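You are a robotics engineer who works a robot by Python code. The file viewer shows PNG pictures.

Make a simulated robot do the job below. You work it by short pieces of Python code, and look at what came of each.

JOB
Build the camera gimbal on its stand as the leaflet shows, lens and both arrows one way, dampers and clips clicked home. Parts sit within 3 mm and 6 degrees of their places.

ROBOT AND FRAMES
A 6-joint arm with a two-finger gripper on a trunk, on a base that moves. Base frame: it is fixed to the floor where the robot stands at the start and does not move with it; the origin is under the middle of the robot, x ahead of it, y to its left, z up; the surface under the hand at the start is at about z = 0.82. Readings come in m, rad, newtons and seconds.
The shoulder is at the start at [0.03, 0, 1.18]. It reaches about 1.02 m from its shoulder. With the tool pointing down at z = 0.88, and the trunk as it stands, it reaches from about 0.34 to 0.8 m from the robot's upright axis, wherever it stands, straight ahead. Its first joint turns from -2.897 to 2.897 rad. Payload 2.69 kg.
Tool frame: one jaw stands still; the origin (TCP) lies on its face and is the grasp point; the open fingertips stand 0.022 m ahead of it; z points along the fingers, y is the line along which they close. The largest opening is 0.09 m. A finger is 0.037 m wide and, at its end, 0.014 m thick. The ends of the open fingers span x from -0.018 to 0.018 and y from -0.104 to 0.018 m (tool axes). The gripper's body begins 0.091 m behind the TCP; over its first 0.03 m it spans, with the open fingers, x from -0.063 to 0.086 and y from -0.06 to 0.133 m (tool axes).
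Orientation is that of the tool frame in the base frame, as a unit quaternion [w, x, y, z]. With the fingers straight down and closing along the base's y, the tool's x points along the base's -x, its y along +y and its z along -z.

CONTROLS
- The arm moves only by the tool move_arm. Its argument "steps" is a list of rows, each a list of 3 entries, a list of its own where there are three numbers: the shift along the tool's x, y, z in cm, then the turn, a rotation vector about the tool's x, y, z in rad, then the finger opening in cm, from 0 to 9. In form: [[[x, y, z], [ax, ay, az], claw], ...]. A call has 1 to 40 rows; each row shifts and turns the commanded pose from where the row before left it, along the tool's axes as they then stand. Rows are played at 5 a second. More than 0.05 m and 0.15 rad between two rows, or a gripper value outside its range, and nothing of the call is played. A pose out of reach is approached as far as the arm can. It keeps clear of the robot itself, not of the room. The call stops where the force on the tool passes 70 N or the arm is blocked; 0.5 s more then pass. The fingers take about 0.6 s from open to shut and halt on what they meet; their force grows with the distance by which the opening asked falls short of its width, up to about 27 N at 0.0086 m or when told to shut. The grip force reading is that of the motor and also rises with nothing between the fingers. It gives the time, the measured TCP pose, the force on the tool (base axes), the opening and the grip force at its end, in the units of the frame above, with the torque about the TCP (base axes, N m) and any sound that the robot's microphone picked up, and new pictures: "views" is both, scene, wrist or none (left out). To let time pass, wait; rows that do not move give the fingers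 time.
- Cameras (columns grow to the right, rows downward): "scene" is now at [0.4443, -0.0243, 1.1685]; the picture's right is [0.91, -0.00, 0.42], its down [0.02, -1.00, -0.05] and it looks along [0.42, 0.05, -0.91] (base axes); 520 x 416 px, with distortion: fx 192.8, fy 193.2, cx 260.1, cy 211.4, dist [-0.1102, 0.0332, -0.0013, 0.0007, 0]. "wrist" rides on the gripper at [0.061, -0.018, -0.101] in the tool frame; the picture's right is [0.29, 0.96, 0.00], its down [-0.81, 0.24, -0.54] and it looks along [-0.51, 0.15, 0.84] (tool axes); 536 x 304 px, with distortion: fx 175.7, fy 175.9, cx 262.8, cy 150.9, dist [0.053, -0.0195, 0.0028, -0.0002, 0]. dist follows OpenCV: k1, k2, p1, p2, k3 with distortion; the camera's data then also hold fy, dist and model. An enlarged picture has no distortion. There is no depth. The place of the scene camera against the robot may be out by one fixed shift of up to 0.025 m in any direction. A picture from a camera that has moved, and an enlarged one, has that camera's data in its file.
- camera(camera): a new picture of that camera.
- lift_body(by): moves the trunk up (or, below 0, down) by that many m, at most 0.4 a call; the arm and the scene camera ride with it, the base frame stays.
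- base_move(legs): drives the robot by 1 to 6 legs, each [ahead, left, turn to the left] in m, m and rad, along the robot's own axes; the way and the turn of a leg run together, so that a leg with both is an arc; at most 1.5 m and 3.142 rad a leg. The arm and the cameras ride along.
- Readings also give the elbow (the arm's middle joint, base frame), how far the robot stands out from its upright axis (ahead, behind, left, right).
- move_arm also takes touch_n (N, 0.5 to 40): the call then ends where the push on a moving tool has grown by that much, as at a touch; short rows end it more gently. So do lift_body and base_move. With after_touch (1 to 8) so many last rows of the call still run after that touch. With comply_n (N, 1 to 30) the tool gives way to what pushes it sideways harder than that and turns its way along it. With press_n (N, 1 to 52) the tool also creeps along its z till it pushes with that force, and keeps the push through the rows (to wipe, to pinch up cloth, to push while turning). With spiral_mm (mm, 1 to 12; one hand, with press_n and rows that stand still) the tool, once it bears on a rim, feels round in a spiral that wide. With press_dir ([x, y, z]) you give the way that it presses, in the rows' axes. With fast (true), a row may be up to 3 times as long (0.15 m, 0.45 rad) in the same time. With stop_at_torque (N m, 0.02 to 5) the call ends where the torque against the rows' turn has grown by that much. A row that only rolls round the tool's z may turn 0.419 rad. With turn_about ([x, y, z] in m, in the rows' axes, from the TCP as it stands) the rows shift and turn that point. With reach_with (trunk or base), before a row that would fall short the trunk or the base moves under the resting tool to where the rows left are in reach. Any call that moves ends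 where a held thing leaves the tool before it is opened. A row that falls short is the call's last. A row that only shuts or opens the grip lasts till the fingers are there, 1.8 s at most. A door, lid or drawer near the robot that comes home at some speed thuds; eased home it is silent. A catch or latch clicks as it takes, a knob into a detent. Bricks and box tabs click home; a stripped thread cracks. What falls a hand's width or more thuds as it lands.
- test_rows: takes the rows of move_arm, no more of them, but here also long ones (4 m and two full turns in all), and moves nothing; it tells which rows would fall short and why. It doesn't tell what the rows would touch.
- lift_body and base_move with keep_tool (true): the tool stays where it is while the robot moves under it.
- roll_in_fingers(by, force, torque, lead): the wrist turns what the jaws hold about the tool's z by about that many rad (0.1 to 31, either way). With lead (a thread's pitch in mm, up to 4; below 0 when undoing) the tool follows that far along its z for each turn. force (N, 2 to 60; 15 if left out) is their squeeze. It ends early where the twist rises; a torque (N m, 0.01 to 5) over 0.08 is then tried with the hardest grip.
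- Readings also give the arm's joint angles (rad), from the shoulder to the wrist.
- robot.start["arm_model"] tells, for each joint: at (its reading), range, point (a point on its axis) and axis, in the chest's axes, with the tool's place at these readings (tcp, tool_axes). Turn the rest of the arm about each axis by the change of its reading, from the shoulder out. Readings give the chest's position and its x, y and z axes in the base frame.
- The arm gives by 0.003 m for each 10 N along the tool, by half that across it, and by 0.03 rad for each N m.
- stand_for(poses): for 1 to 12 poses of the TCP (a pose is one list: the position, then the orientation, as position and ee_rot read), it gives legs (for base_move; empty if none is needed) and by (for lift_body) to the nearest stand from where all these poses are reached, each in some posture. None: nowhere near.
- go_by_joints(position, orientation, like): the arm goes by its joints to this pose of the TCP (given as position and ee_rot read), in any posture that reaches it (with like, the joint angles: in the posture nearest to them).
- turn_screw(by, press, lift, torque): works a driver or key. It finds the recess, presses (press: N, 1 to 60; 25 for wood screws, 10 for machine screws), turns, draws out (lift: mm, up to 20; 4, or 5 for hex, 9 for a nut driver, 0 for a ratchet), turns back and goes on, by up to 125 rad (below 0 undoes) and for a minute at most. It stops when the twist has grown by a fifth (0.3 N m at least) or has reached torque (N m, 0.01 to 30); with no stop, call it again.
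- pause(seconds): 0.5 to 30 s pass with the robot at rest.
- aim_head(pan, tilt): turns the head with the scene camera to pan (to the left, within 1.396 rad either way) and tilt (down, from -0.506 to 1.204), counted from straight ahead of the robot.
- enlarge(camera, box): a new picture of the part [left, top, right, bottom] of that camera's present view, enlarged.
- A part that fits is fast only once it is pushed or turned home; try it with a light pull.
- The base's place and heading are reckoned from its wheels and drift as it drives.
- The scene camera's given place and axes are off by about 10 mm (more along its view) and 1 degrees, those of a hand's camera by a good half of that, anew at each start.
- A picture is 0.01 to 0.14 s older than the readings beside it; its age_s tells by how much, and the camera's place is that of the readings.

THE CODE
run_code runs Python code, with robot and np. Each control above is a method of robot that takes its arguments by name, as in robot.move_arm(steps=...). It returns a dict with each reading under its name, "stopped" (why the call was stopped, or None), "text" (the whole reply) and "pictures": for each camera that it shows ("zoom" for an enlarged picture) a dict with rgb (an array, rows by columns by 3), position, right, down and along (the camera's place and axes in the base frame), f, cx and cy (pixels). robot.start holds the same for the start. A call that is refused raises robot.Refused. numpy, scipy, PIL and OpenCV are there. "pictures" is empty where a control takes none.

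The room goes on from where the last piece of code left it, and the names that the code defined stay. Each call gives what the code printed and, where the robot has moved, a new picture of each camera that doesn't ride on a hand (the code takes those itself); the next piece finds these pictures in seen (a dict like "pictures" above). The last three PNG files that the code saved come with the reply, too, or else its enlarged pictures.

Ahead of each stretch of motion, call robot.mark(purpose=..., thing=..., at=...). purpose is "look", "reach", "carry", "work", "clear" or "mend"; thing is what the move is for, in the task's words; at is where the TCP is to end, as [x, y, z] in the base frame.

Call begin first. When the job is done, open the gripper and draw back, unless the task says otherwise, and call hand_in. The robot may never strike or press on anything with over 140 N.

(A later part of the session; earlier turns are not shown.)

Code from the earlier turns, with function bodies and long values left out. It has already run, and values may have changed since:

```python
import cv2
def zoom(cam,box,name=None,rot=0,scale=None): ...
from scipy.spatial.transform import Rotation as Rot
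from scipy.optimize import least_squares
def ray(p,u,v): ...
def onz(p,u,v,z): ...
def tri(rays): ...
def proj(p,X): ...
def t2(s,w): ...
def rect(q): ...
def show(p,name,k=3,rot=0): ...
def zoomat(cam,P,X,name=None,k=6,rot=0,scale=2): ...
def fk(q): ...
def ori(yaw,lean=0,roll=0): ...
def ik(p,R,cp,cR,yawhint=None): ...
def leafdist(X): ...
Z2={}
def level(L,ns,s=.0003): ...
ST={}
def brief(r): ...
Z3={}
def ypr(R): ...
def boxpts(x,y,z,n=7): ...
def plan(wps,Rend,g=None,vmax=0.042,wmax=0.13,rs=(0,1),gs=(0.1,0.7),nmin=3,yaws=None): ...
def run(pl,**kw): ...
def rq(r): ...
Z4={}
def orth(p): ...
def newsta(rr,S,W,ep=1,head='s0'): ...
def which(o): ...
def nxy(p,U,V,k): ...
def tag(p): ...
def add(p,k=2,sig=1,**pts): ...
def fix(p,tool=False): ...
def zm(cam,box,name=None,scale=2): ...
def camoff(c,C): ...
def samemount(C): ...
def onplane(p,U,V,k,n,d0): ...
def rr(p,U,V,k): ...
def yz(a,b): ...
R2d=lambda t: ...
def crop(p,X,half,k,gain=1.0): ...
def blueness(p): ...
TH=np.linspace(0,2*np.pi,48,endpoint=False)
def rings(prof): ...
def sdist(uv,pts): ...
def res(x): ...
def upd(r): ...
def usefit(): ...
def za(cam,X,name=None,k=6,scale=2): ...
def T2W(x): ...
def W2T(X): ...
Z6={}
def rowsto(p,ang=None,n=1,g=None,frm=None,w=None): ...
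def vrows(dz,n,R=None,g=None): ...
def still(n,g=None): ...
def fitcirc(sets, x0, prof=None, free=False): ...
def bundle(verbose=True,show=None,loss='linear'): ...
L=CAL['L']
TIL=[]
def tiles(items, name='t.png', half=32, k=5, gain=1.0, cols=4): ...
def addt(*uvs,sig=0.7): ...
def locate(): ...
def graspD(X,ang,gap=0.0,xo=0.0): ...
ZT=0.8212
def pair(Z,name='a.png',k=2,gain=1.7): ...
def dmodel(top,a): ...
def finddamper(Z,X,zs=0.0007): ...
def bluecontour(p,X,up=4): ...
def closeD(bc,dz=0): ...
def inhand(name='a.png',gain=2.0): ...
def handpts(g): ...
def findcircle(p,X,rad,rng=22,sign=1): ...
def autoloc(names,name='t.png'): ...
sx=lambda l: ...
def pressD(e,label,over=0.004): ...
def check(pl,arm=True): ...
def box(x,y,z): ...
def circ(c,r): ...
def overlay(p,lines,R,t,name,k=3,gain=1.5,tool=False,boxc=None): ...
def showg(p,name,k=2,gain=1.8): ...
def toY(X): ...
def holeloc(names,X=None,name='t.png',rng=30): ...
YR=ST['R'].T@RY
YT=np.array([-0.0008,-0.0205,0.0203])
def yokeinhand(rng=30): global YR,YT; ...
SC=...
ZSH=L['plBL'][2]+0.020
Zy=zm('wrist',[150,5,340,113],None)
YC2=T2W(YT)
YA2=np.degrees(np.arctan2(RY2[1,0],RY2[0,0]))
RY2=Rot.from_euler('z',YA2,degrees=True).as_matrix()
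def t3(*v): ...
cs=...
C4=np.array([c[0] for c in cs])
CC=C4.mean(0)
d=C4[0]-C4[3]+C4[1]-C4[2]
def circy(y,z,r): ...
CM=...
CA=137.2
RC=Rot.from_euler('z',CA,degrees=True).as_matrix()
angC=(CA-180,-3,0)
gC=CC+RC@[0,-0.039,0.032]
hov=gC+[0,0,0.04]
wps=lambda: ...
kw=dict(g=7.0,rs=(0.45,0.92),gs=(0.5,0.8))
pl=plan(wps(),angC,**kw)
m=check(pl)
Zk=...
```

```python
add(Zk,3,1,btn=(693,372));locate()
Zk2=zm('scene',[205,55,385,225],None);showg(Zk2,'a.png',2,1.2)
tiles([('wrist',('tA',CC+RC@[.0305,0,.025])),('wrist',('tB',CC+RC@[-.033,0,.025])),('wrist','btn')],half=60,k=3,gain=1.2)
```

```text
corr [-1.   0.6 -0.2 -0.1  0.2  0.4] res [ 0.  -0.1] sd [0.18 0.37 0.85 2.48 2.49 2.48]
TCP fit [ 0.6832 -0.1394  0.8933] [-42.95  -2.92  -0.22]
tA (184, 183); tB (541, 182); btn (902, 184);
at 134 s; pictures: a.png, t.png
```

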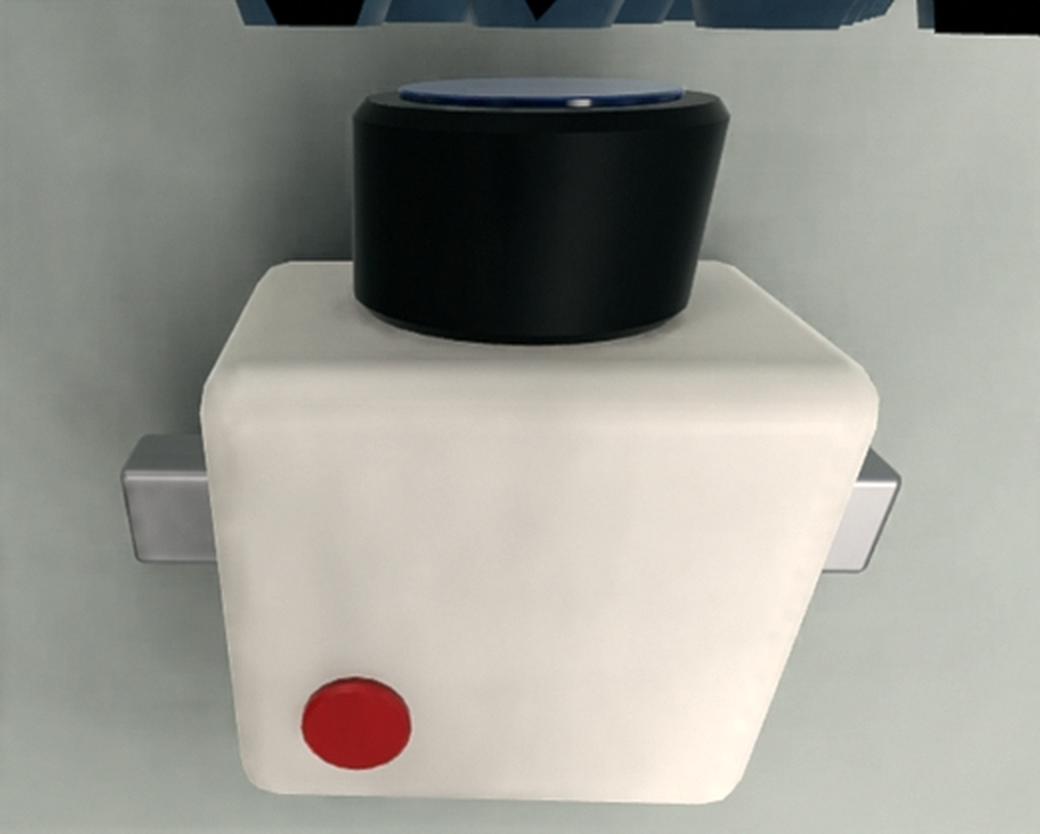

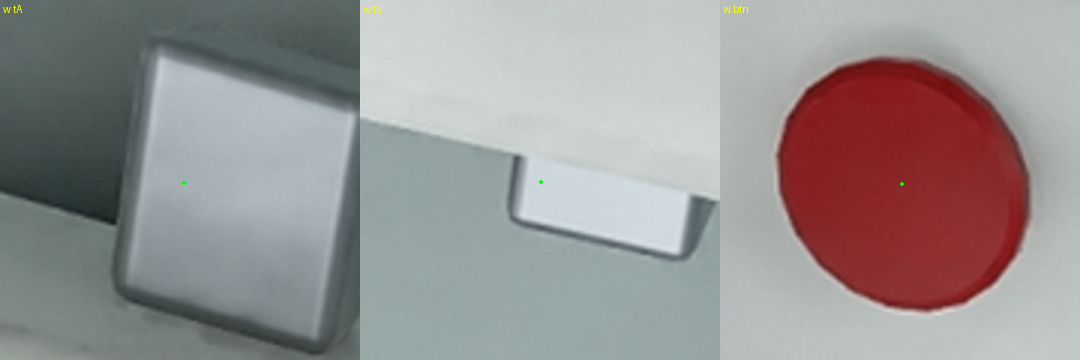

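```python
def tray(U,V,tool=False):
    for p,nm,l,t,x0,y0,sz,k in TIL:
        if x0<=U<x0+sz and y0<=V<y0+sz: return ray(fix(p,tool),(U-x0+.5)/k-.5+l,(V-y0+.5)/k-.5+t)
S=fix(Zk2);KP={}
for nm,a,b in [('Af',(353,108),(127,475)),('Ab',(159,50),(140,557)),('Bf',(682,254),(895,483)),('Bb',(519,219),(861,567)),('btn',(895,189),(357,728))]:
    KP[nm],e=tri([tray(*a),rr(S,*b,2)]);print(nm,((KP[nm]-CC)@RC*1000).round(2),np.round(np.array(e)*1000,2))
for a in [(353,108),(159,50),(682,254),(519,219),(317,339),(130,286)]:
    o,d=tray(*a);X=o+d*(ZT+.025-o[2])/d[2];print(((X-CC)@RC*1000).round(2),end='')
print()
P=fix(Zk)
for uv,z in [((601,275),.038),((581,605),.038),((1062,520),.025),((975,400),.038),((912,680),.038)]: print(((onplane(P,*uv,3,[0,0,1],ZT+z)-CC)@RC*1000).round(1),end='')
```

```text
Af [35.53 -6.56 24.96] [0.13 0.13]
Ab [35.47  1.73 25.3 ] [0.16 0.16]
Bf [-34.63  -7.83  25.7 ] [0.2 0.2]
Bb [-35.19   0.8   25.12] [0.22 0.22]
btn [12.91  9.56 41.81] [0.25 0.25]
[35.45 -6.46 25.  ][35.33  1.91 25.  ][-35.25  -7.76  25.  ][-35.51   0.82  25.  ][25.9  -6.75 25.  ][25.75  1.56 25.  ]
[19.5 21.3 38. ][-20.7  20.5  38. ][  2.6 -36.1  25. ][ 17.8 -21.4  38. ][-19.6 -21.8  38. ]
at 134 s; pictures: none, as the robot has not moved
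```

```python
KC=CC+RC@[0,-0.0029,0.020];CA=138.15;RK=Rot.from_euler('z',CA,degrees=True).as_matrix()
KM={'Af':[35.4,-4.2,5],'Ab':[35.4,4.2,5],'Bf':[-35.4,-4.25,5],'Bb':[-35.4,4.25,5],'Af2':[25.8,-4.2,5],'Ab2':[25.8,4.2,5]};KM={k:np.array(v)/1000 for k,v in KM.items()}
o,d=tray(903,184);X=o+d*(ZT+.041-o[2])/d[2];KM['btn']=(X-KC)@RK;print(KM['btn'])
angC=(CA-180,-3,0);gC=KC+RK@[0,-0.0355,0.012]
r=run(rowsto(gC,angC,w=[3,4,4,2,1]),touch_n=4)
def findbtn(X):
    p=za('wrist',X,None,k=6);c,e,sc=findcircle(p,X,0.005,35);return p,c,sc
p,c,sc=findbtn(KC+RK@KM['btn']);X=onplane(fix(p),*c,1,[0,0,1],ZT+.041);kt=W2T(X-RK@KM['btn']);print(sc,'axis centre in tool',kt*1000)
if r['stopped'] is None and sc>3 and -0.038<kt[1]<-0.033:
    dy=float((kt[1]+0.0335)*100)
    r=run([[[0,dy*.6,0],[0,0,0],6.6],[[0,dy*.4,0],[0,0,0],6.1],[[0,0,0],[0,0,0],5.7],[[0,0,0],[0,0,0],5.3],[[0,0,0],[0,0,0],0]])
    KT=kt-[0,dy/100,0];KR=ST['R'].T@RK
Zk=za('wrist',KC,None,k=1.9);showg(Zk,'a.png',2,1.3)
```

```text
[0.013  0.0123 0.021 ]
time: 135.8 | position: [0.6823, -0.1424, 0.8542] | ee_rot: [-0.025, 0.358, 0.933, 0.012] | force: [-0.1, -0.3, 0.0] | torque: [-0.02, -0.02, -0.02] | gripper_width: 0.073 | grip_force: 0.0 | joint angles: [0.616, 1.11, 0.0, 1.401, 0.017, 0.681, 0.099] | joints allow a turn about the tool's z of: [2.793, -2.967]
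TCP [ 0.6826 -0.1421  0.8539] [-41.9   -3.17  -0.27]
3.995510087176862 axis centre in tool [ -0.8402 -35.9713  12.4681]
time: 137.5 | position: [0.6804, -0.1429, 0.8538] | ee_rot: [-0.022, 0.353, 0.935, 0.01] | force: [-0.6, -0.2, 0.8] | mean force: [-0.38, -0.04, 1.41] | torque: [-0.01, 0.0, -0.03] | gripper_width: 0.0561 | grip_force: 25.0 | joint angles: [0.62, 1.107, 0.0, 1.408, 0.014, 0.672, 0.089] | joints allow a turn about the tool's z of: [2.793, -2.967]
TCP [ 0.6811 -0.1436  0.8539] [-41.4   -2.82  -0.2 ]
at 138 s; pictures: scene, a.png
```

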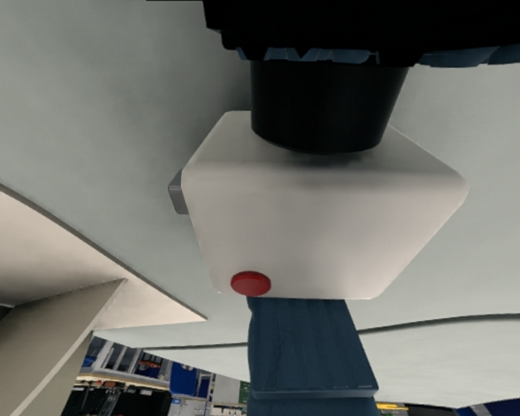

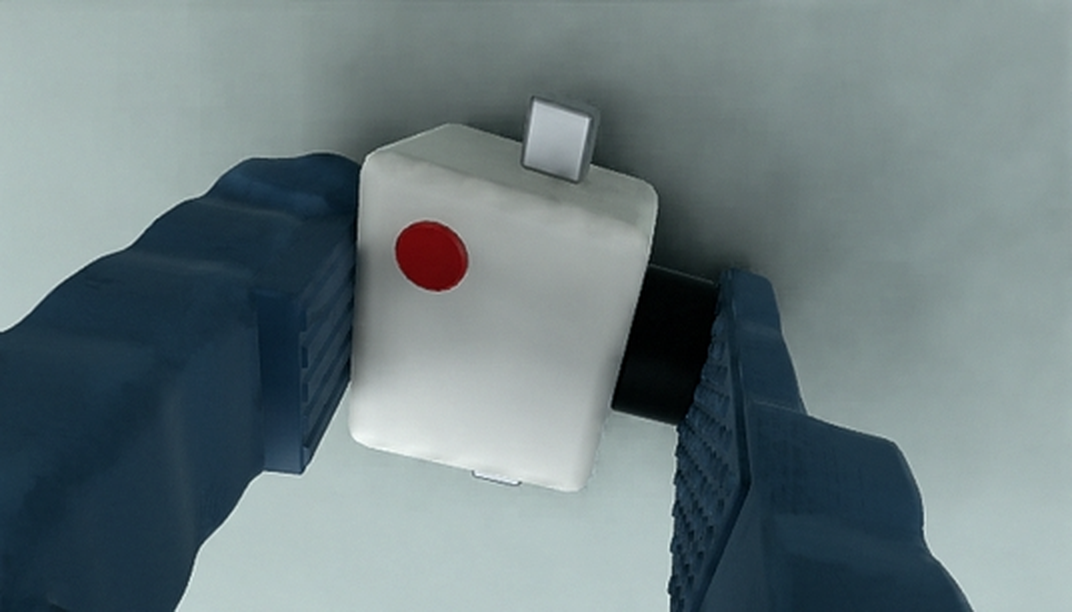

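```python
KT=np.array([-0.0008,-0.0328,0.0125])
KS=YC2+RY2@[-0.0004,0,0.0468];Rt=RY2@KR.T;ang=ypr(Rt);seat=KS-Rt@KT;tgt=seat+[0,0,0.042];print(ang,seat)
vv=np.array([0.24,0.97,0])
pl=plan([ST['p']+[0.005,0.005,0.13],[0.75,0.05,1.01],[0.74,0.34,1.04],tgt+vv*0.025+[0,0,0.05],tgt],ang,rs=(0.15,0.8));m=check(pl)
print(np.array([np.r_[p,ypr(R)[0]] for p,R,_ in pl[1]]).round(3)[-7:],leafdist(handpts(5.6)@Rt.T+seat).min())
if m>0.02:
    robot.mark(purpose='carry',thing='camera',at=seat.tolist())
    r=run(pl);show(ST['W'],'w.png',2)
    Zk=za('wrist',T2W(KT+KR@[.012,0,0]),None,k=2.0);showg(Zk,'a.png',3,1.3)
```

```text
[76.572  -2.8241 -0.199 ] [0.5495 0.2871 0.9484]
rows 25 leaflet gap mm [100  89  86  87  92  99 105  99  85  74  65  59  56  56  59  65  74  84  95  99  89  72  48  30  24]
forearm 0.157 qmin [-0.25  0.44  1.4  -0.12  0.37 -1.03  0.  ] qmax [0.617 1.091 2.308 0.014 0.829 0.134 0.   ]
every row is in reach
[[ 0.717  0.302  1.037 68.257]
 [ 0.684  0.324  1.039 74.944]
 [ 0.643  0.325  1.04  76.572]
 [ 0.603  0.317  1.036 76.572]
 [ 0.567  0.305  1.022 76.572]
 [ 0.552  0.293  1.002 76.572]
 [ 0.55   0.287  0.99  76.572]] 0.022701320697048697
time: 143.6 | position: [0.5517, 0.2882, 0.9901] | ee_rot: [-0.023, -0.618, 0.786, -0.013] | force: [-0.5, 0.9, -1.0] | torque: [-0.01, 0.06, -0.02] | gripper_width: 0.0561 | grip_force: 25.2 | joint angles: [-0.211, 0.487, 0.0, 2.309, -0.122, 0.375, -1.009] | joints allow a turn about the tool's z of: [4.014, -1.92]
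TCP [0.5513 0.2876 0.99  ] [76.37 -3.05 -0.47]
at 144 s; pictures: scene, w.png, a.png
```

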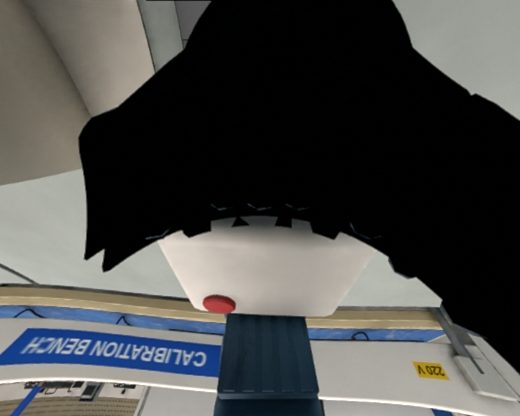

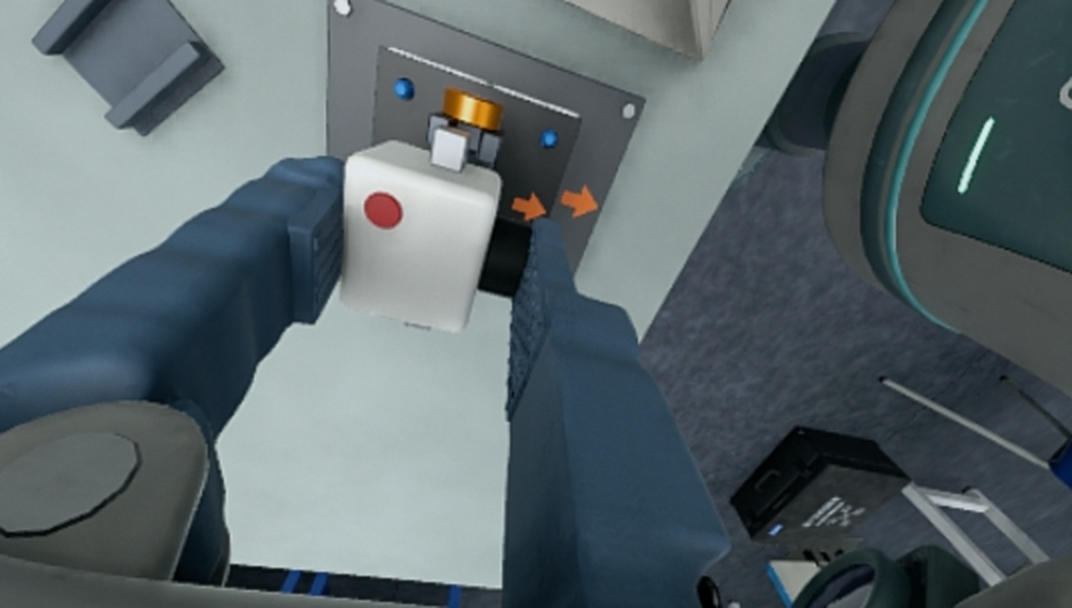

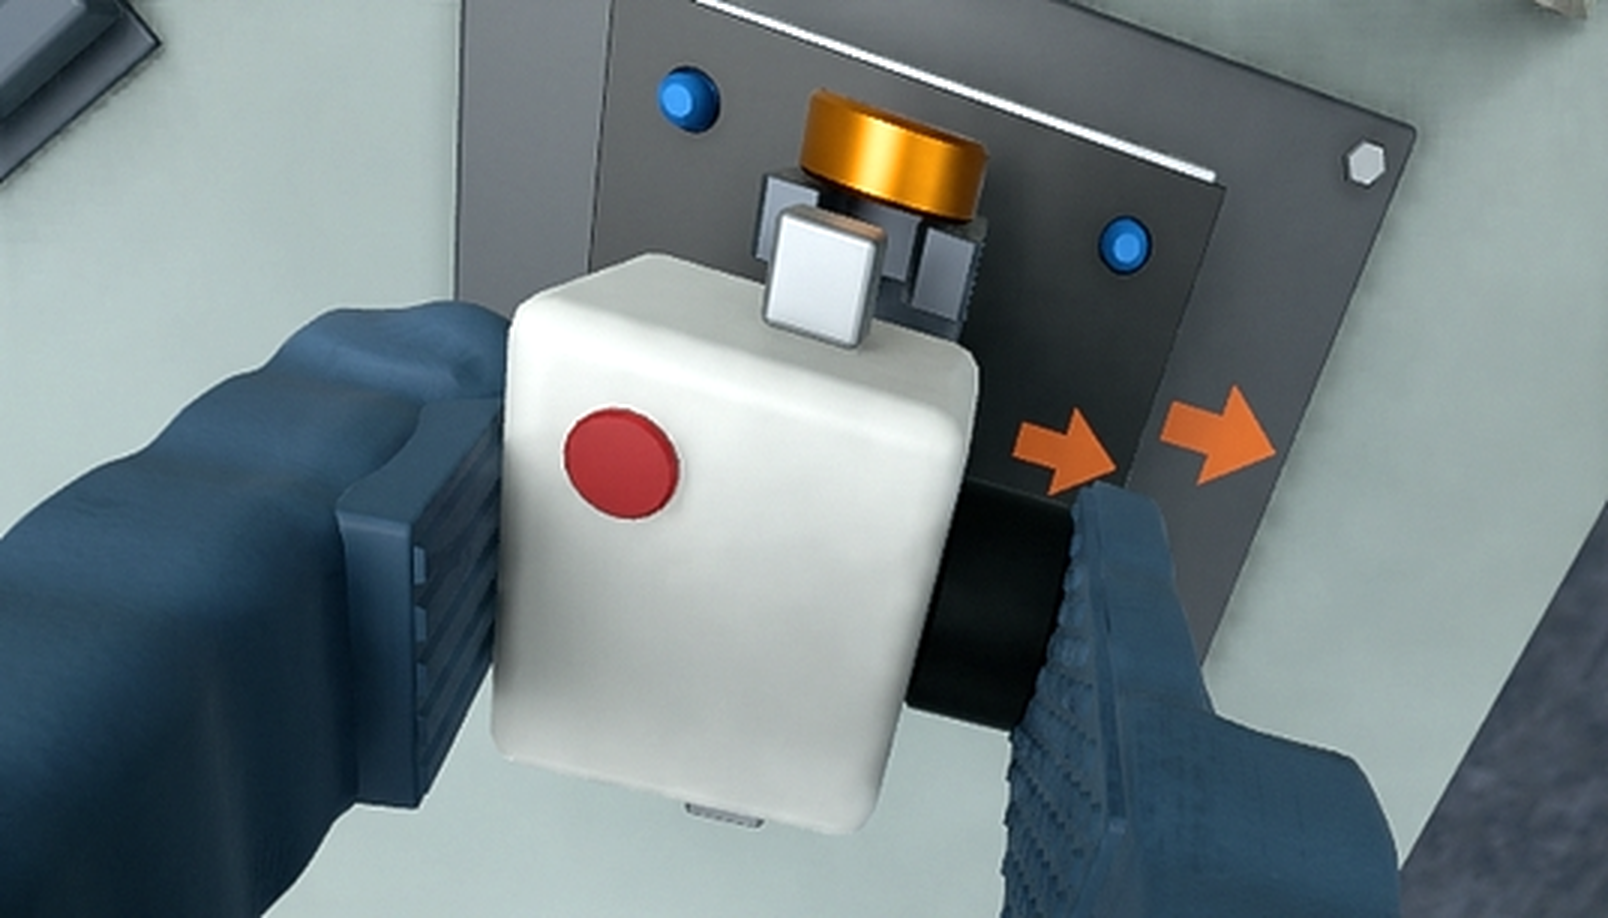

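```python
add(Zk,3,1,boltFR=(1367,163),arrow=(1277,452));autoloc(['d2','d4'],'b.png')
def caminhand(pts):
    global KT,KR
    p,c,sc=findbtn(T2W(KT+KR@KM['btn']));obs=[(p,c,'btn')]+pts
    def res(x):
        R=Rot.from_rotvec(x[3:]).as_matrix()@KR
        return np.r_[np.concatenate([proj(fix(p,True),KT+x[:3]+R@KM[k])[0]-c for p,c,k in obs]),x[:3]/0.002,x[3:]/0.02]
    f=least_squares(res,np.zeros(6),x_scale='jac');KT=KT+f.x[:3];KR=Rot.from_rotvec(f.x[3:]).as_matrix()@KR
    print('in tool',KT*1000,'change deg',np.degrees(f.x[3:]).round(2),f.fun.round(1))
Zk3=za('wrist',T2W(KT+KR@[.033,-.004,0]),None,k=6);showg(Zk3,'a.png',2,1.4)
tiles([('wrist',('B',T2W(KT+KR@[-.0354,0,.005])))],half=50,k=4,gain=1.2)
```

```text
d2 3.76 d4 3.93 corr [-1.4 -1.4  0.5  0.7 -1.   2.2] res [-0.3  0.3 -0.4  0.4  0.3 -0.2 -0.1 -0. ] sd [0.21 0.2  0.24 1.89 2.   0.98]
TCP fit [0.5499 0.2861 0.9906] [76.24 -2.99 -0.43]
B (202, 205);
at 144 s; pictures: b.png, a.png, t.png
```

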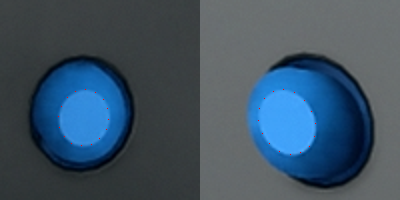

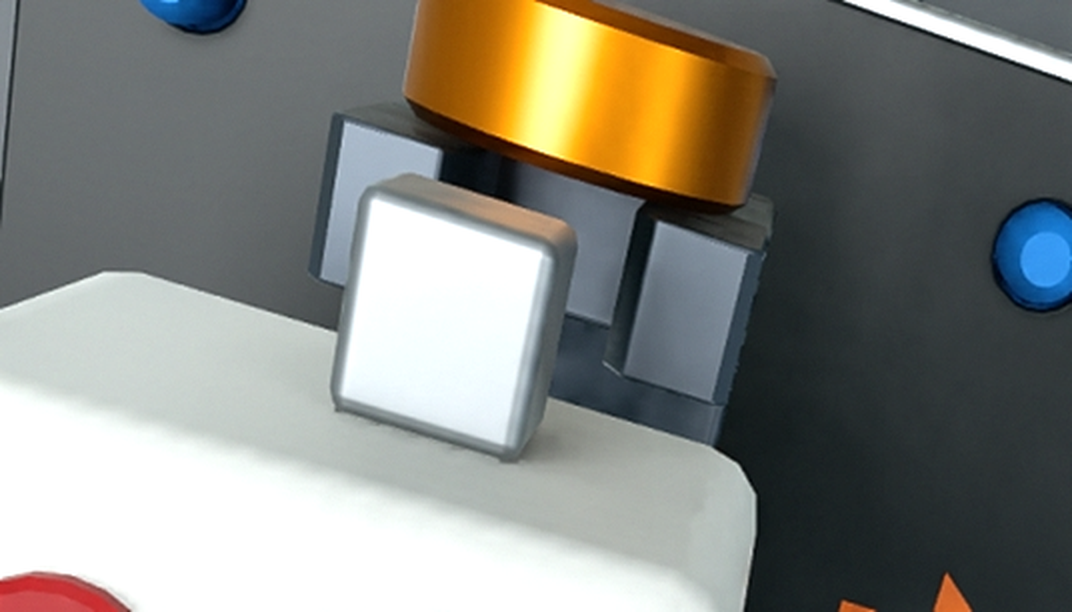

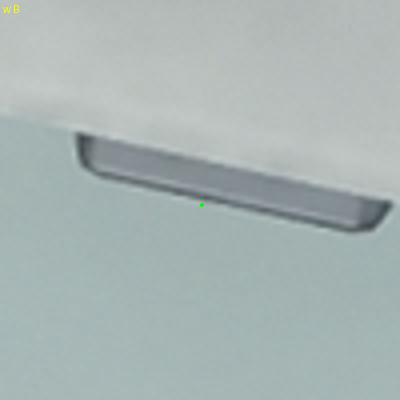

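```python
def tpx(U,V):
    for p,nm,l,t,x0,y0,sz,k in TIL:
        if x0<=U<x0+sz and y0<=V<y0+sz: return p,np.array([(U-x0+.5)/k-.5+l,(V-y0+.5)/k-.5+t])
h=lambda u,v,k=2:np.array([(u+.5)/k-.5,(v+.5)/k-.5])
caminhand([(Zk3,h(549,253),'Af'),(Zk3,h(372,195),'Ab'),(Zk3,h(508,446),'Af2'),(Zk3,h(343,397),'Ab2'),(*tpx(91,168),'Bb'),(*tpx(357,225),'Bf')])
P=fix(Zk3)
for uv in [(344,121),(439,151),(320,279),(656,220),(750,251),(714,404),(622,374)]: print(((onplane(P,*uv,2,[0,0,1],YC2[2]+.0595)-YC2)@RY2*1000).round(1),end='')
print();print('axis centre in yoke frame',((T2W(KT)-YC2)@RY2*1000).round(2),'rot',np.degrees(Rot.from_matrix(RY2.T@ST['R']@KR).as_rotvec()).round(2))
for uv in [(500,140),(600,172),(680,198)]: print(((onplane(P,*uv,2,RY2[:,0],RY2[:,0]@YC2+.0375)-YC2)@RY2*1000).round(1),end='')
```

```text
in tool [  0.2277 -32.2243  11.5945] change deg [ 0.68  0.64 -0.11] [-0.  -0.1 -1.1 -1.3  1.5  0.3 -0.2  0.8 -0.2  0.5 -0.5 -0.3  0.5  0.2  0.5  0.3 -0.5  0.6  0.6 -0.1]
[36.3 12.6 59.5][36.3  6.6 59.5][26.9 12.6 59.5][36.4 -7.3 59.5][ 36.3 -13.5  59.5][ 26.7 -13.6  59.5][26.8 -7.3 59.5]
axis centre in yoke frame [ 1.67 -0.03 89.78] rot [ 0.45 -0.8  -0.19]
[37.5  3.8 53.2][37.5 -2.8 52.9][37.5 -8.2 53. ]
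at 144 s; pictures: 422_zoom.png
```

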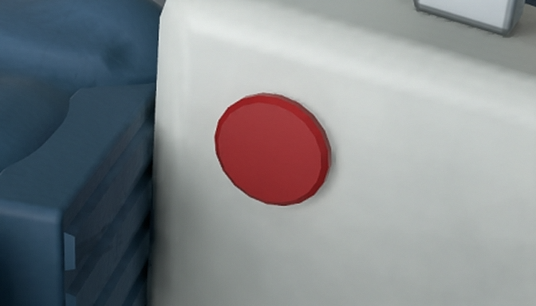

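```python
YC2=YC2+RY2@[0,-0.0003,0]
def camerr(): 
    v=(T2W(KT)-YC2)@RY2;print('axis centre in yoke frame',(v*1000).round(2),'rot',np.degrees(Rot.from_matrix(RY2.T@ST['R']@KR).as_rotvec()).round(2));return v
v=camerr();p1=ST['p']+RY2@[-0.0004-v[0],-v[1],-0.006]
r=run(rowsto(p1,None,2)+vrows(0.067-v[2]+0.006,4),touch_n=3)
autoloc(['d2','d4'],'b.png');v=camerr()
Zk3=za('wrist',T2W(KT+KR@[.033,-.004,0]),None,k=5);showg(Zk3,'a.png',1.5,1.4)
```

```text
axis centre in yoke frame [ 1.67  0.27 89.78] rot [ 0.45 -0.8  -0.19]
time: 145.5 | position: [0.5516, 0.2905, 0.9673] | ee_rot: [-0.023, -0.618, 0.786, -0.014] | force: [-0.7, -0.3, -0.9] | torque: [0.01, 0.03, -0.01] | gripper_width: 0.0561 | grip_force: 25.9 | joint angles: [-0.216, 0.548, 0.0, 2.306, -0.145, 0.318, -0.979] | joints allow a turn about the tool's z of: [4.014, -1.92]
TCP [0.5514 0.2894 0.9672] [76.32 -3.06 -0.38]
d2 3.9 d4 3.99 corr [-1.5 -1.   0.1 -0.8  0.8  1.4] res [ 0.   0.   0.  -0.1] sd [0.19 0.18 0.24 2.41 2.44 0.97]
TCP fit [0.5499 0.2884 0.9672] [76.24 -3.11 -0.42]
axis centre in yoke frame [-0.53 -0.32 66.45] rot [ 0.46 -0.92 -0.2 ]
at 145 s; pictures: scene, b.png, a.png
```

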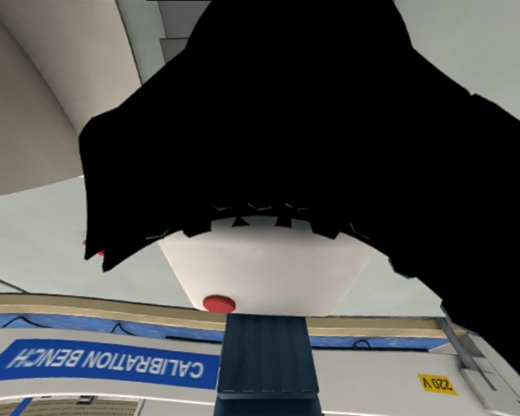

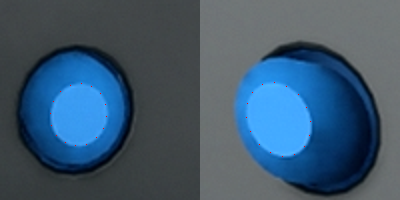

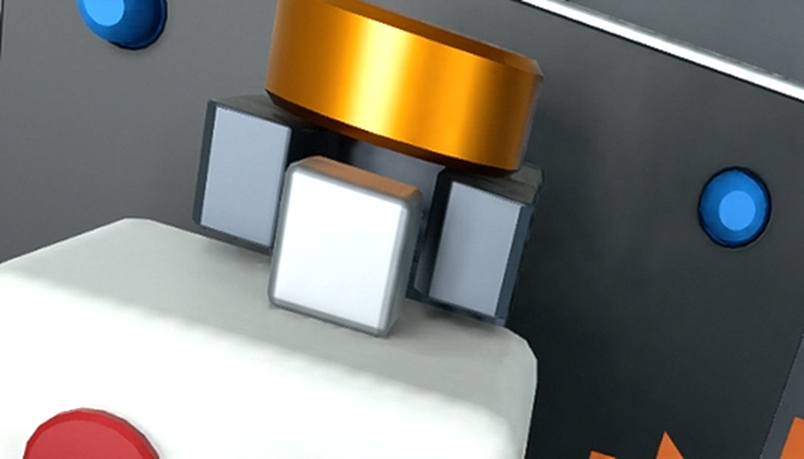

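```python
r=run(rowsto(ST['p']+RY2@[0.0002,0.0003,-0.003],None,1)+vrows(-0.013,5)+vrows(-0.0055,5),touch_n=7)
autoloc(['d2','d4'],'b.png');v=camerr()
Zk3=za('wrist',T2W(KT+KR@[.033,-.004,0]),None,k=4);showg(Zk3,'a.png',1.5,1.4)
p,c,sc=findbtn(T2W(KT+KR@KM['btn']));print(c-proj(fix(p,True),KT+KR@KM['btn']))
```

```text
time: 147.9 | position: [0.5507, 0.2889, 0.9471] | ee_rot: [-0.022, -0.618, 0.786, -0.013] | force: [1.3, 0.2, -1.0] | torque: [0.05, -0.02, -0.04] | gripper_width: 0.0561 | grip_force: 25.5 | joint angles: [-0.215, 0.6, 0.0, 2.302, -0.169, 0.267, -0.955] | joints allow a turn about the tool's z of: [4.014, -2.094]
TCP [0.551  0.2889 0.9469] [76.35 -2.96 -0.33]
d2 3.73 d4 3.84 corr [-1.1 -0.9  0.4 -0.5  0.6  2.3] res [ 0.   0.1  0.  -0.1] sd [0.15 0.14 0.21 2.43 2.46 0.89]
TCP fit [0.5498 0.288  0.9473] [76.22 -2.99 -0.35]
axis centre in yoke frame [-0.09 -0.24 46.52] rot [ 0.53 -0.81 -0.21]
[[-0.2 -0.2]]
at 148 s; pictures: scene, b.png, a.png
```

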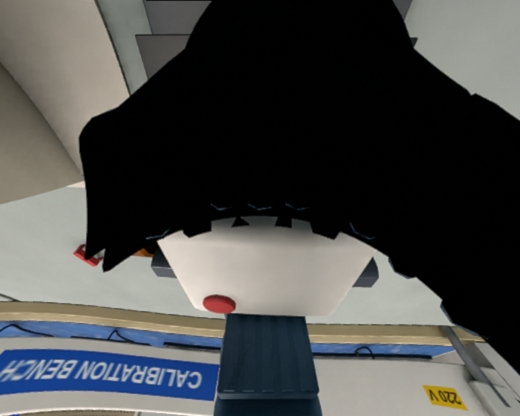

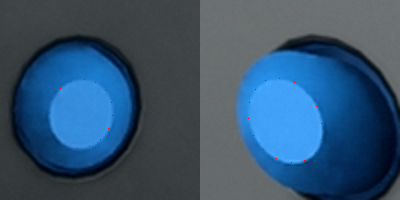

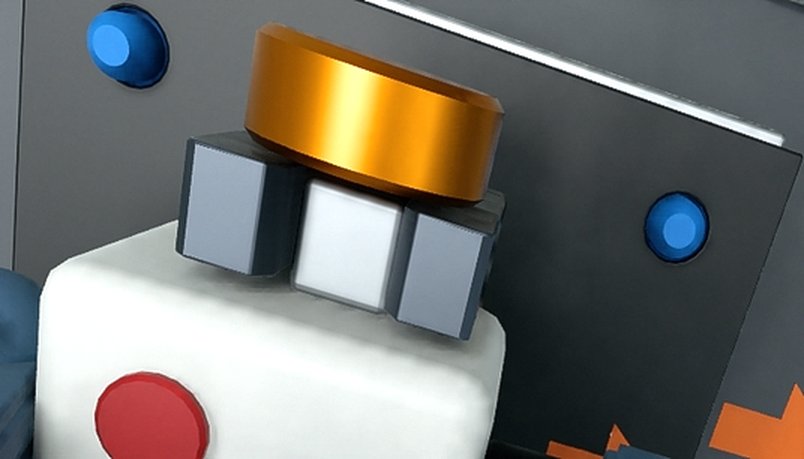

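```python
r=run(vrows(-0.003,4),touch_n=5)
autoloc(['d2','d4'],'b.png');v=camerr()
# clip 1 top corners from stored views
P=fix(Z4['s_clip']);zc=L['c1'][2]
c4=np.array([onplane(P,*uv,2,[0,0,1],zc-0.0003) for uv in[(716,238),(808,185),(953,406),(866,475)]]);C1=c4.mean(0);d=c4[0]-c4[3]+c4[1]-c4[2];A1=np.degrees(np.arctan2(d[1],d[0]))
R1c=Rot.from_euler('z',A1,degrees=True).as_matrix();print(C1,A1,((c4-C1)@R1c*1000).round(1),zc-ZT)
P=fix(Z2['yoke'])
c4=np.array([onplane(P,*uv,2,[0,0,1],zc-0.0003) for uv in[(907,600),(934,602),(918,727),(891,724)]]);C2=c4.mean(0);d=c4[0]-c4[3]+c4[1]-c4[2];A2=np.degrees(np.arctan2(d[1],d[0]));print(C2,A2)
P=fix(Z4['w_d'])
for uv in [(431,474),(446,472),(452,493),(505,487),(512,466),(555,462),(561,483),(615,480),(621,456),(636,455),(637,479),(426,516),(638,503)]: print(((onplane(P,*uv,2,R1c[:,1],R1c[:,1]@C1+0.0052)-[C1[0],C1[1],ZT])@R1c*1000).round(1),end='')
```

```text
time: 149.1 | position: [0.5508, 0.2899, 0.947] | ee_rot: [-0.02, -0.617, 0.787, -0.014] | force: [0.2, -1.1, 0.4] | torque: [0.01, -0.05, -0.05] | gripper_width: 0.0561 | grip_force: 25.9 | joint angles: [-0.216, 0.6, 0.0, 2.304, -0.168, 0.262, -0.953] | joints allow a turn about the tool's z of: [4.014, -2.094] | stopped in row 3: the force on the tool changed by as much as was asked; the commanded pose now lies on the row's line, as far along as the tool got
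TCP [0.5509 0.2899 0.9469] [76.24 -2.8  -0.14]
d2 3.82 d4 3.88 corr [-1.1 -1.2  0.3 -0.4  0.6  1.6] res [ 0.   0.   0.  -0.1] sd [0.15 0.13 0.21 2.43 2.46 0.88]
TCP fit [0.5498 0.2887 0.9471] [76.15 -2.83 -0.16]
axis centre in yoke frame [-0.77 -0.37 46.49] rot [ 0.72 -0.65 -0.28]
[ 0.6983 -0.0285  0.8376] 10.436664050804431 [[ 17.1   4.    0. ]
 [ 16.6  -4.    0. ]
 [-16.7  -4.4   0. ]
 [-17.    4.4   0. ]] 0.016672837125454865
[0.9419 0.1569 0.8376] 80.99453951407381
[-17.3   5.2   1.1][-14.7   5.2   0.9][-12.8   5.2   8.9][-3.6  5.2  8.6][-2.9  5.2  1.1][4.7 5.2 1.2][6.1 5.2 9.1][15.3  5.2  9.9][16.2  5.2  1.4][18.8  5.2  1.6][19.   5.2 10.3][-16.6   5.2  16.2][19.3  5.2 18.6]
at 149 s; pictures: scene, b.png
```

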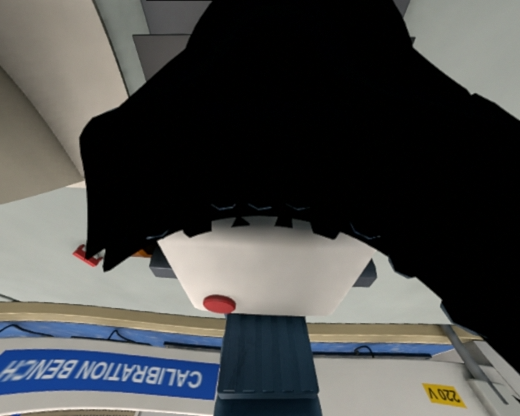

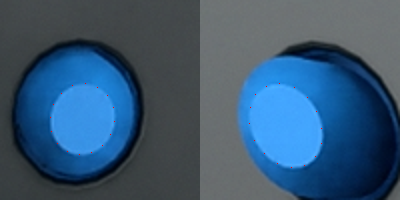

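```python
XO=0.0115
ang1=(A1-90,2,0);Rg=ori(*ang1);g1=np.array([C1[0],C1[1],ZT])-Rg@[XO,-0.022,0.0208];hov=g1+[0,0,0.028];print(g1)
wps=lambda:[ST['p']+vv*0.003+[0,0,0.06],ST['p']+vv*0.04+[0.02,0,0.09],[0.765,0.33,1.02],hov+[0.03,0.03,0.08],hov]
kw=dict(g=4.8,rs=(0.25,0.9),gs=(0.4,0.7))
pl=plan(wps(),ang1,**kw);m=check(pl);print(np.array([np.r_[p,ypr(R)[0]] for p,R,_ in pl[1]]).round(3)[:5])
if m>0.02:
    robot.mark(purpose='clear',thing='camera',at=ST['p'].tolist())
    r=run([[[0,0.02,0],[0,0,0],6.3],[[0,0.18,0],[0,0,0],7.2]])
    robot.mark(purpose='reach',thing='first clip',at=g1.tolist())
    r=run(plan(wps(),ang1,**kw))
    Zc={'w':za('wrist',C1-[0,0,.005],None,k=5),'s':za('scene',C1,None,k=2.6)};showg(Zc['w'],'a.png',2,1.8);showg(Zc['s'],'b.png',2,1.8)
```

```text
[ 0.7219 -0.0351  0.8424]
rows 29 leaflet gap mm [ 26  31  52  76  89 101 111 116 116 114 111 107 103  99  96  92  88  84  81  78  78  79  81  85  91  97 102 106 109]
forearm 0.162 qmin [-0.27  0.44  1.55 -0.14  0.3  -1.02  0.  ] qmax [0.418 1.028 2.301 0.004 0.755 1.049 0.   ]
every row is in reach
[[ 0.55   0.29   0.961 76.145]
 [ 0.553  0.293  0.988 76.145]
 [ 0.565  0.31   1.022 76.145]
 [ 0.601  0.324  1.031 76.145]
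 [ 0.642  0.328  1.031 75.985]]
time: 150.5 | position: [0.5494, 0.2902, 0.9468] | ee_rot: [-0.021, -0.617, 0.786, -0.013] | force: [0.4, 0.8, 0.1] | torque: [0.01, 0.01, 0.02] | gripper_width: 0.0724 | grip_force: 0.1 | joint angles: [-0.218, 0.597, 0.0, 2.307, -0.168, 0.264, -0.951] | joints allow a turn about the tool's z of: [4.014, -2.094]
TCP [0.5493 0.2899 0.9473] [76.22 -2.87 -0.28]
time: 157.4 | position: [0.7223, -0.0342, 0.8704] | ee_rot: [0.014, 0.639, 0.769, -0.012] | force: [0.4, 0.1, -0.2] | torque: [0.01, 0.01, -0.01] | gripper_width: 0.0476 | grip_force: 0.0 | joint angles: [0.417, 1.018, 0.0, 1.569, -0.059, 0.532, 1.018] | joints allow a turn about the tool's z of: [1.92, -4.014]
TCP [ 0.7223 -0.0348  0.87  ] [-79.41   2.04   0.03]
at 157 s; pictures: scene, a.png, b.png
```

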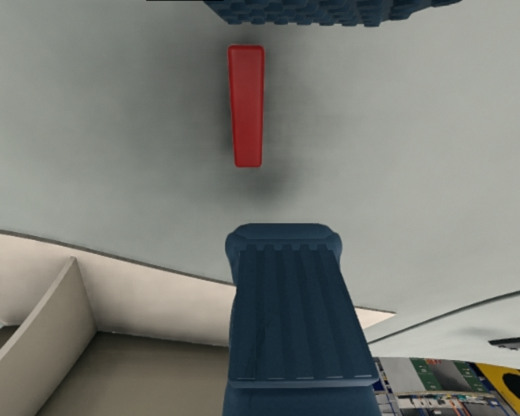

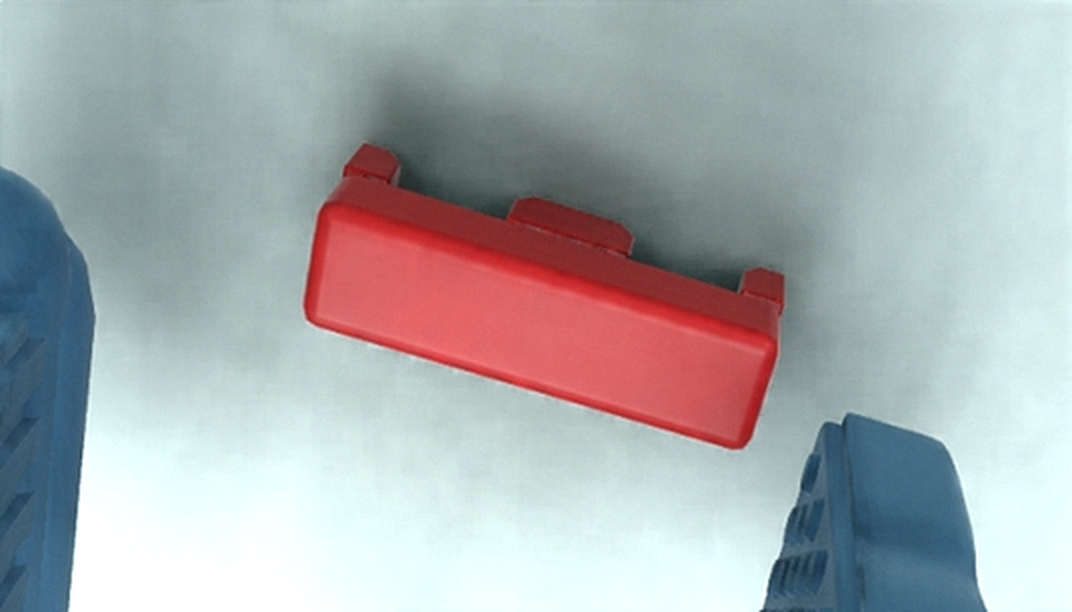

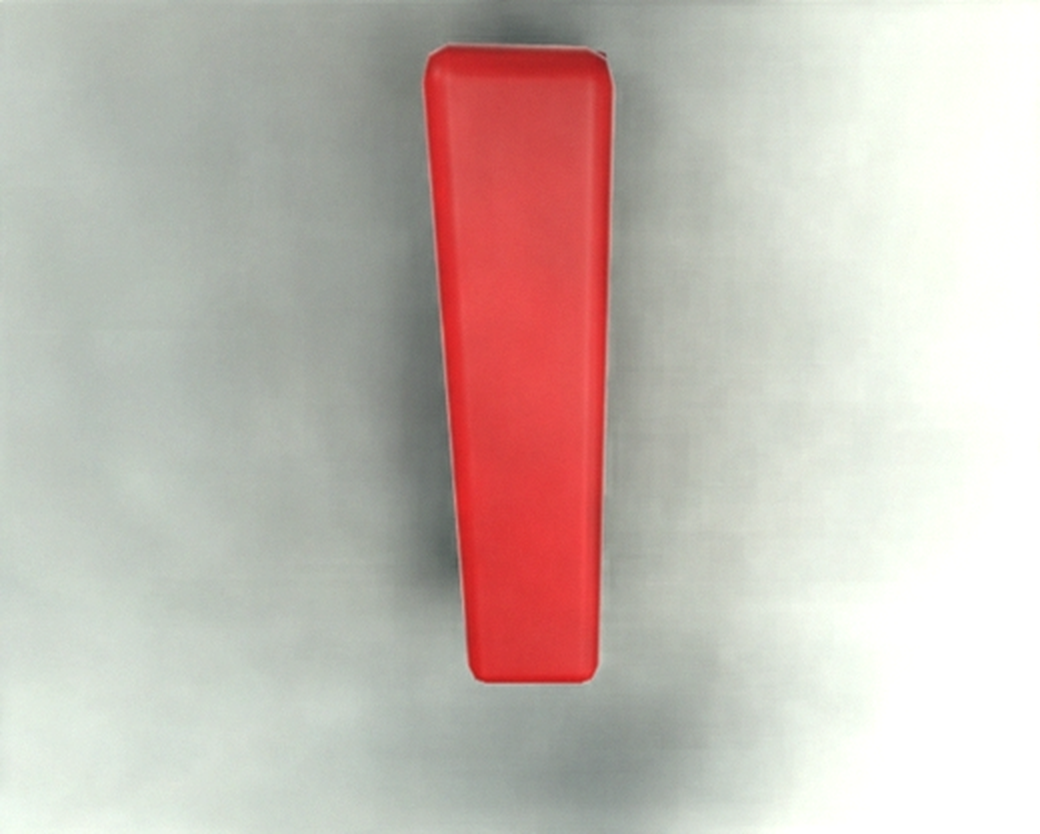

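```python
def redcontour(p,X,up=2,n=200):
    a=cv2.resize(p['rgb'],None,fx=up,fy=up,interpolation=cv2.INTER_CUBIC).astype(float)
    m=(a[...,0]>1.55*a[...,1]+4)&(a[...,0]>1.55*a[...,2]+4)&(a[...,1]<1.5*a[...,2]+8)
    cs,_=cv2.findContours(m.astype(np.uint8),cv2.RETR_EXTERNAL,cv2.CHAIN_APPROX_NONE)
    u=proj(fix(p),X)[0]*up;c=max(cs,key=lambda c:cv2.pointPolygonTest(c,(float(u[0]),float(u[1])),True))[:,0]
    c=((c+.5)/up-.5)[::max(1,len(c)//n)];H,W=p['rgb'].shape[:2]
    return c[(c[:,0]>2)&(c[:,1]>2)&(c[:,0]<W-3)&(c[:,1]<H-3)]
OCT=np.array([[np.cos(a)*np.cos(b),np.sin(a)*np.cos(b),np.sin(b)] for a in np.linspace(0,np.pi/2,4) for b in np.linspace(0,np.pi/2,4)])
def clipparts(s):
    l,w,hb,H,li,tw,rr_=s
    body=np.concatenate([np.array([sx*(w-rr_),sy*(l-rr_),hb/2+sz*(hb/2-rr_)])+OCT*rr_*[sx,sy,sz] for sx in(-1,1) for sy in(-1,1) for sz in(-1,1)])
    pr=lambda yz:np.array([[x,y,z] for x in(-w,w) for y,z in yz])
    legs=[pr([(sg*l,hb),(sg*l,H),(sg*(li+1.2),H),(sg*li,H-2),(sg*li,hb)]) for sg in(-1,1)]
    return [q/1000 for q in [body]+legs+[pr([(-tw,hb),(-tw,H-2),(-tw+1.1,H),(tw-1.1,H),(tw,H-2),(tw,hb)])]]
def clipres(parts,P,c,t,R): return np.min([sdist(proj(P,q@R.T+t),c) for q in parts],0)
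views=[[Zc['w'],Zc['s']],[Z4['w_d'],Z4['s_clip']],[Z3['yoke']]];Xs=[C1,C1,C2];As=[A1,A1,A2]
conts=[[redcontour(p,X) for p in v] for v,X in zip(views,Xs)]
def res(x):
    parts=clipparts(x[:7]);out=[]
    for i,v in enumerate(views):
        q=x[7+4*i:11+4*i]
        for p,c in zip(v,conts[i]): out+=list(clipres(parts,fix(p),c,Xs[i]+q[:3]/1000,ori(As[i]-90+q[3])))
        out+=list(q[:3])
    return out
f=least_squares(res,np.r_[18,5,8.5,16.5,14.1,4.9,1.2,np.zeros(12)],loss='soft_l1',f_scale=1,max_nfev=30);print(f.x.round(2),np.median(np.abs(f.fun)))
CS=f.x[:7];CP=clipparts(CS);X1=C1+f.x[7:10]/1000;A1b=A1+f.x[10];print(W2T(X1)*1000,A1b-90,X1[2]-CS[3]/1000)
```

```text
[17.79  4.88 10.05 16.87 14.65  4.83  1.48  1.07  0.25  1.92 -0.56  0.25  0.03  1.02 -0.67  1.67 -0.21 -0.95 -1.04] 0.22941589519945893
[ 11.662  -21.2577  30.0842] -80.12760851785902 0.8226247127654572
at 157 s; pictures: none, as the robot has not moved
```

```python
def findclip(Z,t0,R0_,rs=0.002,ts=0.003,keep=None):
    cs={k:redcontour(p,T2W(t0)) for k,p in Z.items()};Ps={k:fix(p,True) for k,p in Z.items()}
    def res(x):
        R=Rot.from_rotvec(x[3:]).as_matrix()@R0_
        return np.r_[np.concatenate([clipres(CP,Ps[k],cs[k],t0+x[:3],R)*(1 if k=='w' else 0.5) for k in Z]),x[:3]/ts,x[3:]/rs]
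    f=least_squares(res,np.zeros(6),x_scale=[.001]*3+[.02]*3,loss='soft_l1',f_scale=2);f=least_squares(res,f.x,x_scale=[.001]*3+[.02]*3,loss='cauchy',f_scale=1.0)
    t=t0+f.x[:3];R=Rot.from_rotvec(f.x[3:]).as_matrix()@R0_
    print('clip top in tool',(t*1000).round(2),'rot deg',np.degrees(Rot.from_matrix(R).as_rotvec()).round(2),'med',np.median(np.abs(f.fun)).round(2));return t,R
XO=0.011;a=ypr(ST['R']);ang1=(A1b-90,a[1],a[2]);g1=X1-ori(*ang1)@[XO,-0.0198,0.004]
r=run(rowsto(g1,ang1,w=[3,3,3,2,1,0.5]),touch_n=3)
Zc={'w':za('wrist',X1-[0,0,.005],None,k=4.5),'s':za('scene',X1,None,k=1.5)}
ct,cR=findclip(Zc,W2T(X1),ST['R'].T@ori(A1b-90))
def closeC(ct,xo):
    dy=float(np.clip((ct[1]+0.0185)*100,-0.35,0));dx=float(np.clip((ct[0]-xo)*100,-0.25,0.25));dz=float(np.clip((ct[2]-0.0038)*100,-0.07,0.08))
    return run([[[dx,dy*.6,dz],[0,0,0],4.4],[[0,dy*.4,0],[0,0,0],4.0],[[0,0,0],[0,0,0],3.65],[[0,0,0],[0,0,0],3.3],[[0,0,0],[0,0,0],2.95],[[0,0,0],[0,0,0],0]])
if abs(ct[0]-XO)<0.0025 and -0.023<ct[1]<-0.0175 and ct[2]<0.006:
    r=closeC(ct,XO)
    Zc={'w':za('wrist',X1-[0,0,.005],None,k=4.5),'s':za('scene',X1,None,k=1.5)}
    ct,cR=findclip(Zc,np.array([XO,-0.018,0.004]),cR,0.05)
pair(Zc,k=1,gain=2.0)
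```

```text
time: 159.0 | position: [0.7215, -0.0354, 0.8441] | ee_rot: [0.012, 0.642, 0.766, -0.012] | force: [-1.0, 0.7, 0.4] | torque: [0.0, -0.01, 0.0] | gripper_width: 0.0476 | grip_force: 0.1 | joint angles: [0.419, 1.07, 0.0, 1.55, -0.061, 0.504, 1.026] | joints allow a turn about the tool's z of: [1.92, -4.014]
TCP [ 0.721  -0.0356  0.844 ] [-79.89   1.96   0.17]
clip top in tool [ 10.51 -19.98   4.05] rot deg [-0.24  2.34  0.21] med 0.18
time: 160.5 | position: [0.7202, -0.0366, 0.8444] | ee_rot: [0.012, 0.642, 0.766, -0.014] | force: [-1.2, -0.2, 2.0] | mean force: [-0.18, 0.0, 1.32] | torque: [0.02, 0.04, 0.03] | gripper_width: 0.0349 | grip_force: 26.1 | joint angles: [0.419, 1.07, 0.0, 1.546, -0.072, 0.508, 1.035] | joints allow a turn about the tool's z of: [1.92, -4.014]
TCP [ 0.7202 -0.036   0.8438] [-79.89   2.11   0.38]
clip top in tool [ 11.61 -18.4    4.31] rot deg [-0.49  2.43  0.18] med 0.17
at 161 s; pictures: scene, a.png
```

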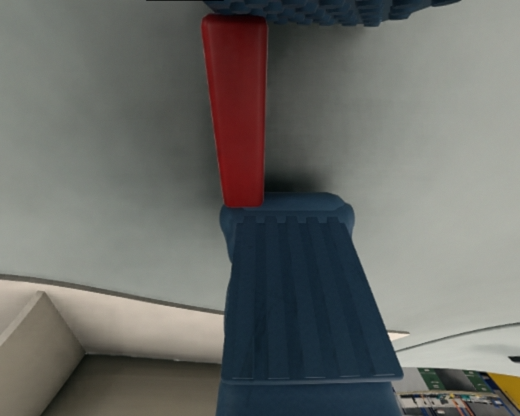

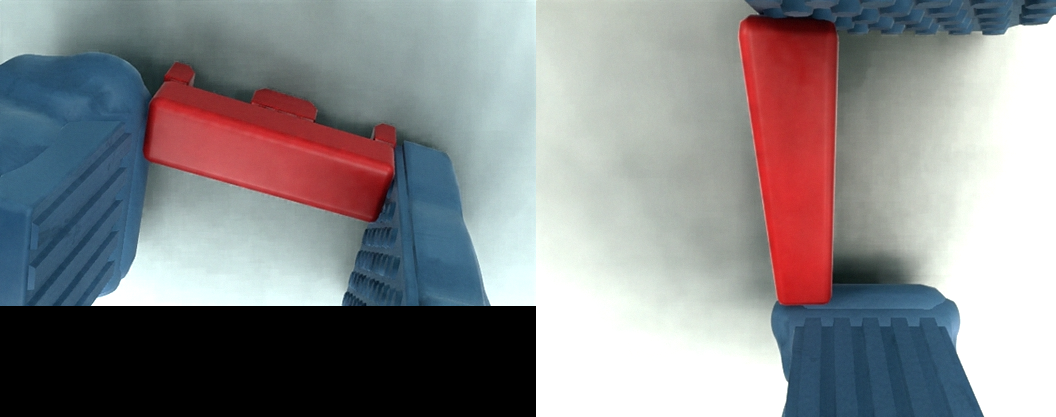

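```python
RCL=ori(YA2);Rt=RCL@cR.T;ang=ypr(Rt);side=1
seat=YC2+RY2@[side*0.0315,0,0.069]-Rt@ct;tgt=seat+[0,0,0.025];print(ang,seat,leafdist(handpts(3.5)@Rt.T+seat).min())
pl=plan([ST['p']+[0,0,0.14],[0.72,0.285,1.035],tgt+vv*0.02+[0,0,0.05],tgt],ang,rs=(0.1,0.7));m=check(pl)
if m>0.016:
    robot.mark(purpose='carry',thing='first clip',at=seat.tolist())
    r=run(pl);show(ST['W'],'w.png',2);autoloc(['d1','d2','d3','d4'],'b.png')
    Zc={'w':za('wrist',T2W(ct+[0,0,.012]),None,k=4),'s':za('scene',T2W(ct),None,k=1.5)};pair(Zc,k=1,gain=1.8)
    ct,cR=findclip(Zc,ct,cR,0.05)
def cliperr():
    v=(T2W(ct+cR@[0,0,0.0168])-YC2)@RY2;print('clip bottom in yoke frame',(v*1000).round(2),'rot',np.degrees(Rot.from_matrix(RCL.T@ST['R']@cR).as_rotvec()).round(2));return v
v=cliperr()
```

```text
[-103.6898    2.4286    0.4984] [0.5887 0.2333 0.9626] 0.01941913813509477
rows 15 leaflet gap mm [113 101  89  85  80  77  78  74  64  69  80  68  42  26  20]
forearm 0.156 qmin [-0.12  0.48  1.54 -0.1   0.42  1.03  0.  ] qmax [ 0.418  1.05   2.21  -0.06   0.704  1.98   0.   ]
every row is in reach
time: 164.5 | position: [0.5886, 0.2336, 0.9871] | ee_rot: [0.009, 0.788, 0.615, -0.021] | force: [-0.6, -0.1, 0.3] | torque: [0.02, 0.01, -0.04] | gripper_width: 0.0349 | grip_force: 26.0 | joint angles: [-0.063, 0.532, 0.0, 2.222, -0.098, 0.408, 1.967] | joints allow a turn about the tool's z of: [1.047, -4.887]
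TCP [0.5887 0.2338 0.9867] [-104.02    2.55    0.54]
d1 3.88 d2 3.42 d4 3.67 corr [-0.4 -0.6  0.3 -3.2 -0.7 -1.7] res [-0.2 -0.5  0.7 -0.3 -0.5  1. ] sd [0.22 0.22 0.15 2.19 2.31 0.67]
TCP fit [0.5882 0.2333 0.987 ] [-103.92    2.58    0.37]
clip top in tool [ 11.53 -18.39   4.5 ] rot deg [-0.29  3.63  0.14] med 0.26
clip bottom in yoke frame [31.4  -0.41 76.36] rot [0.07 1.05 0.2 ]
at 165 s; pictures: scene, w.png, b.png, a.png
```

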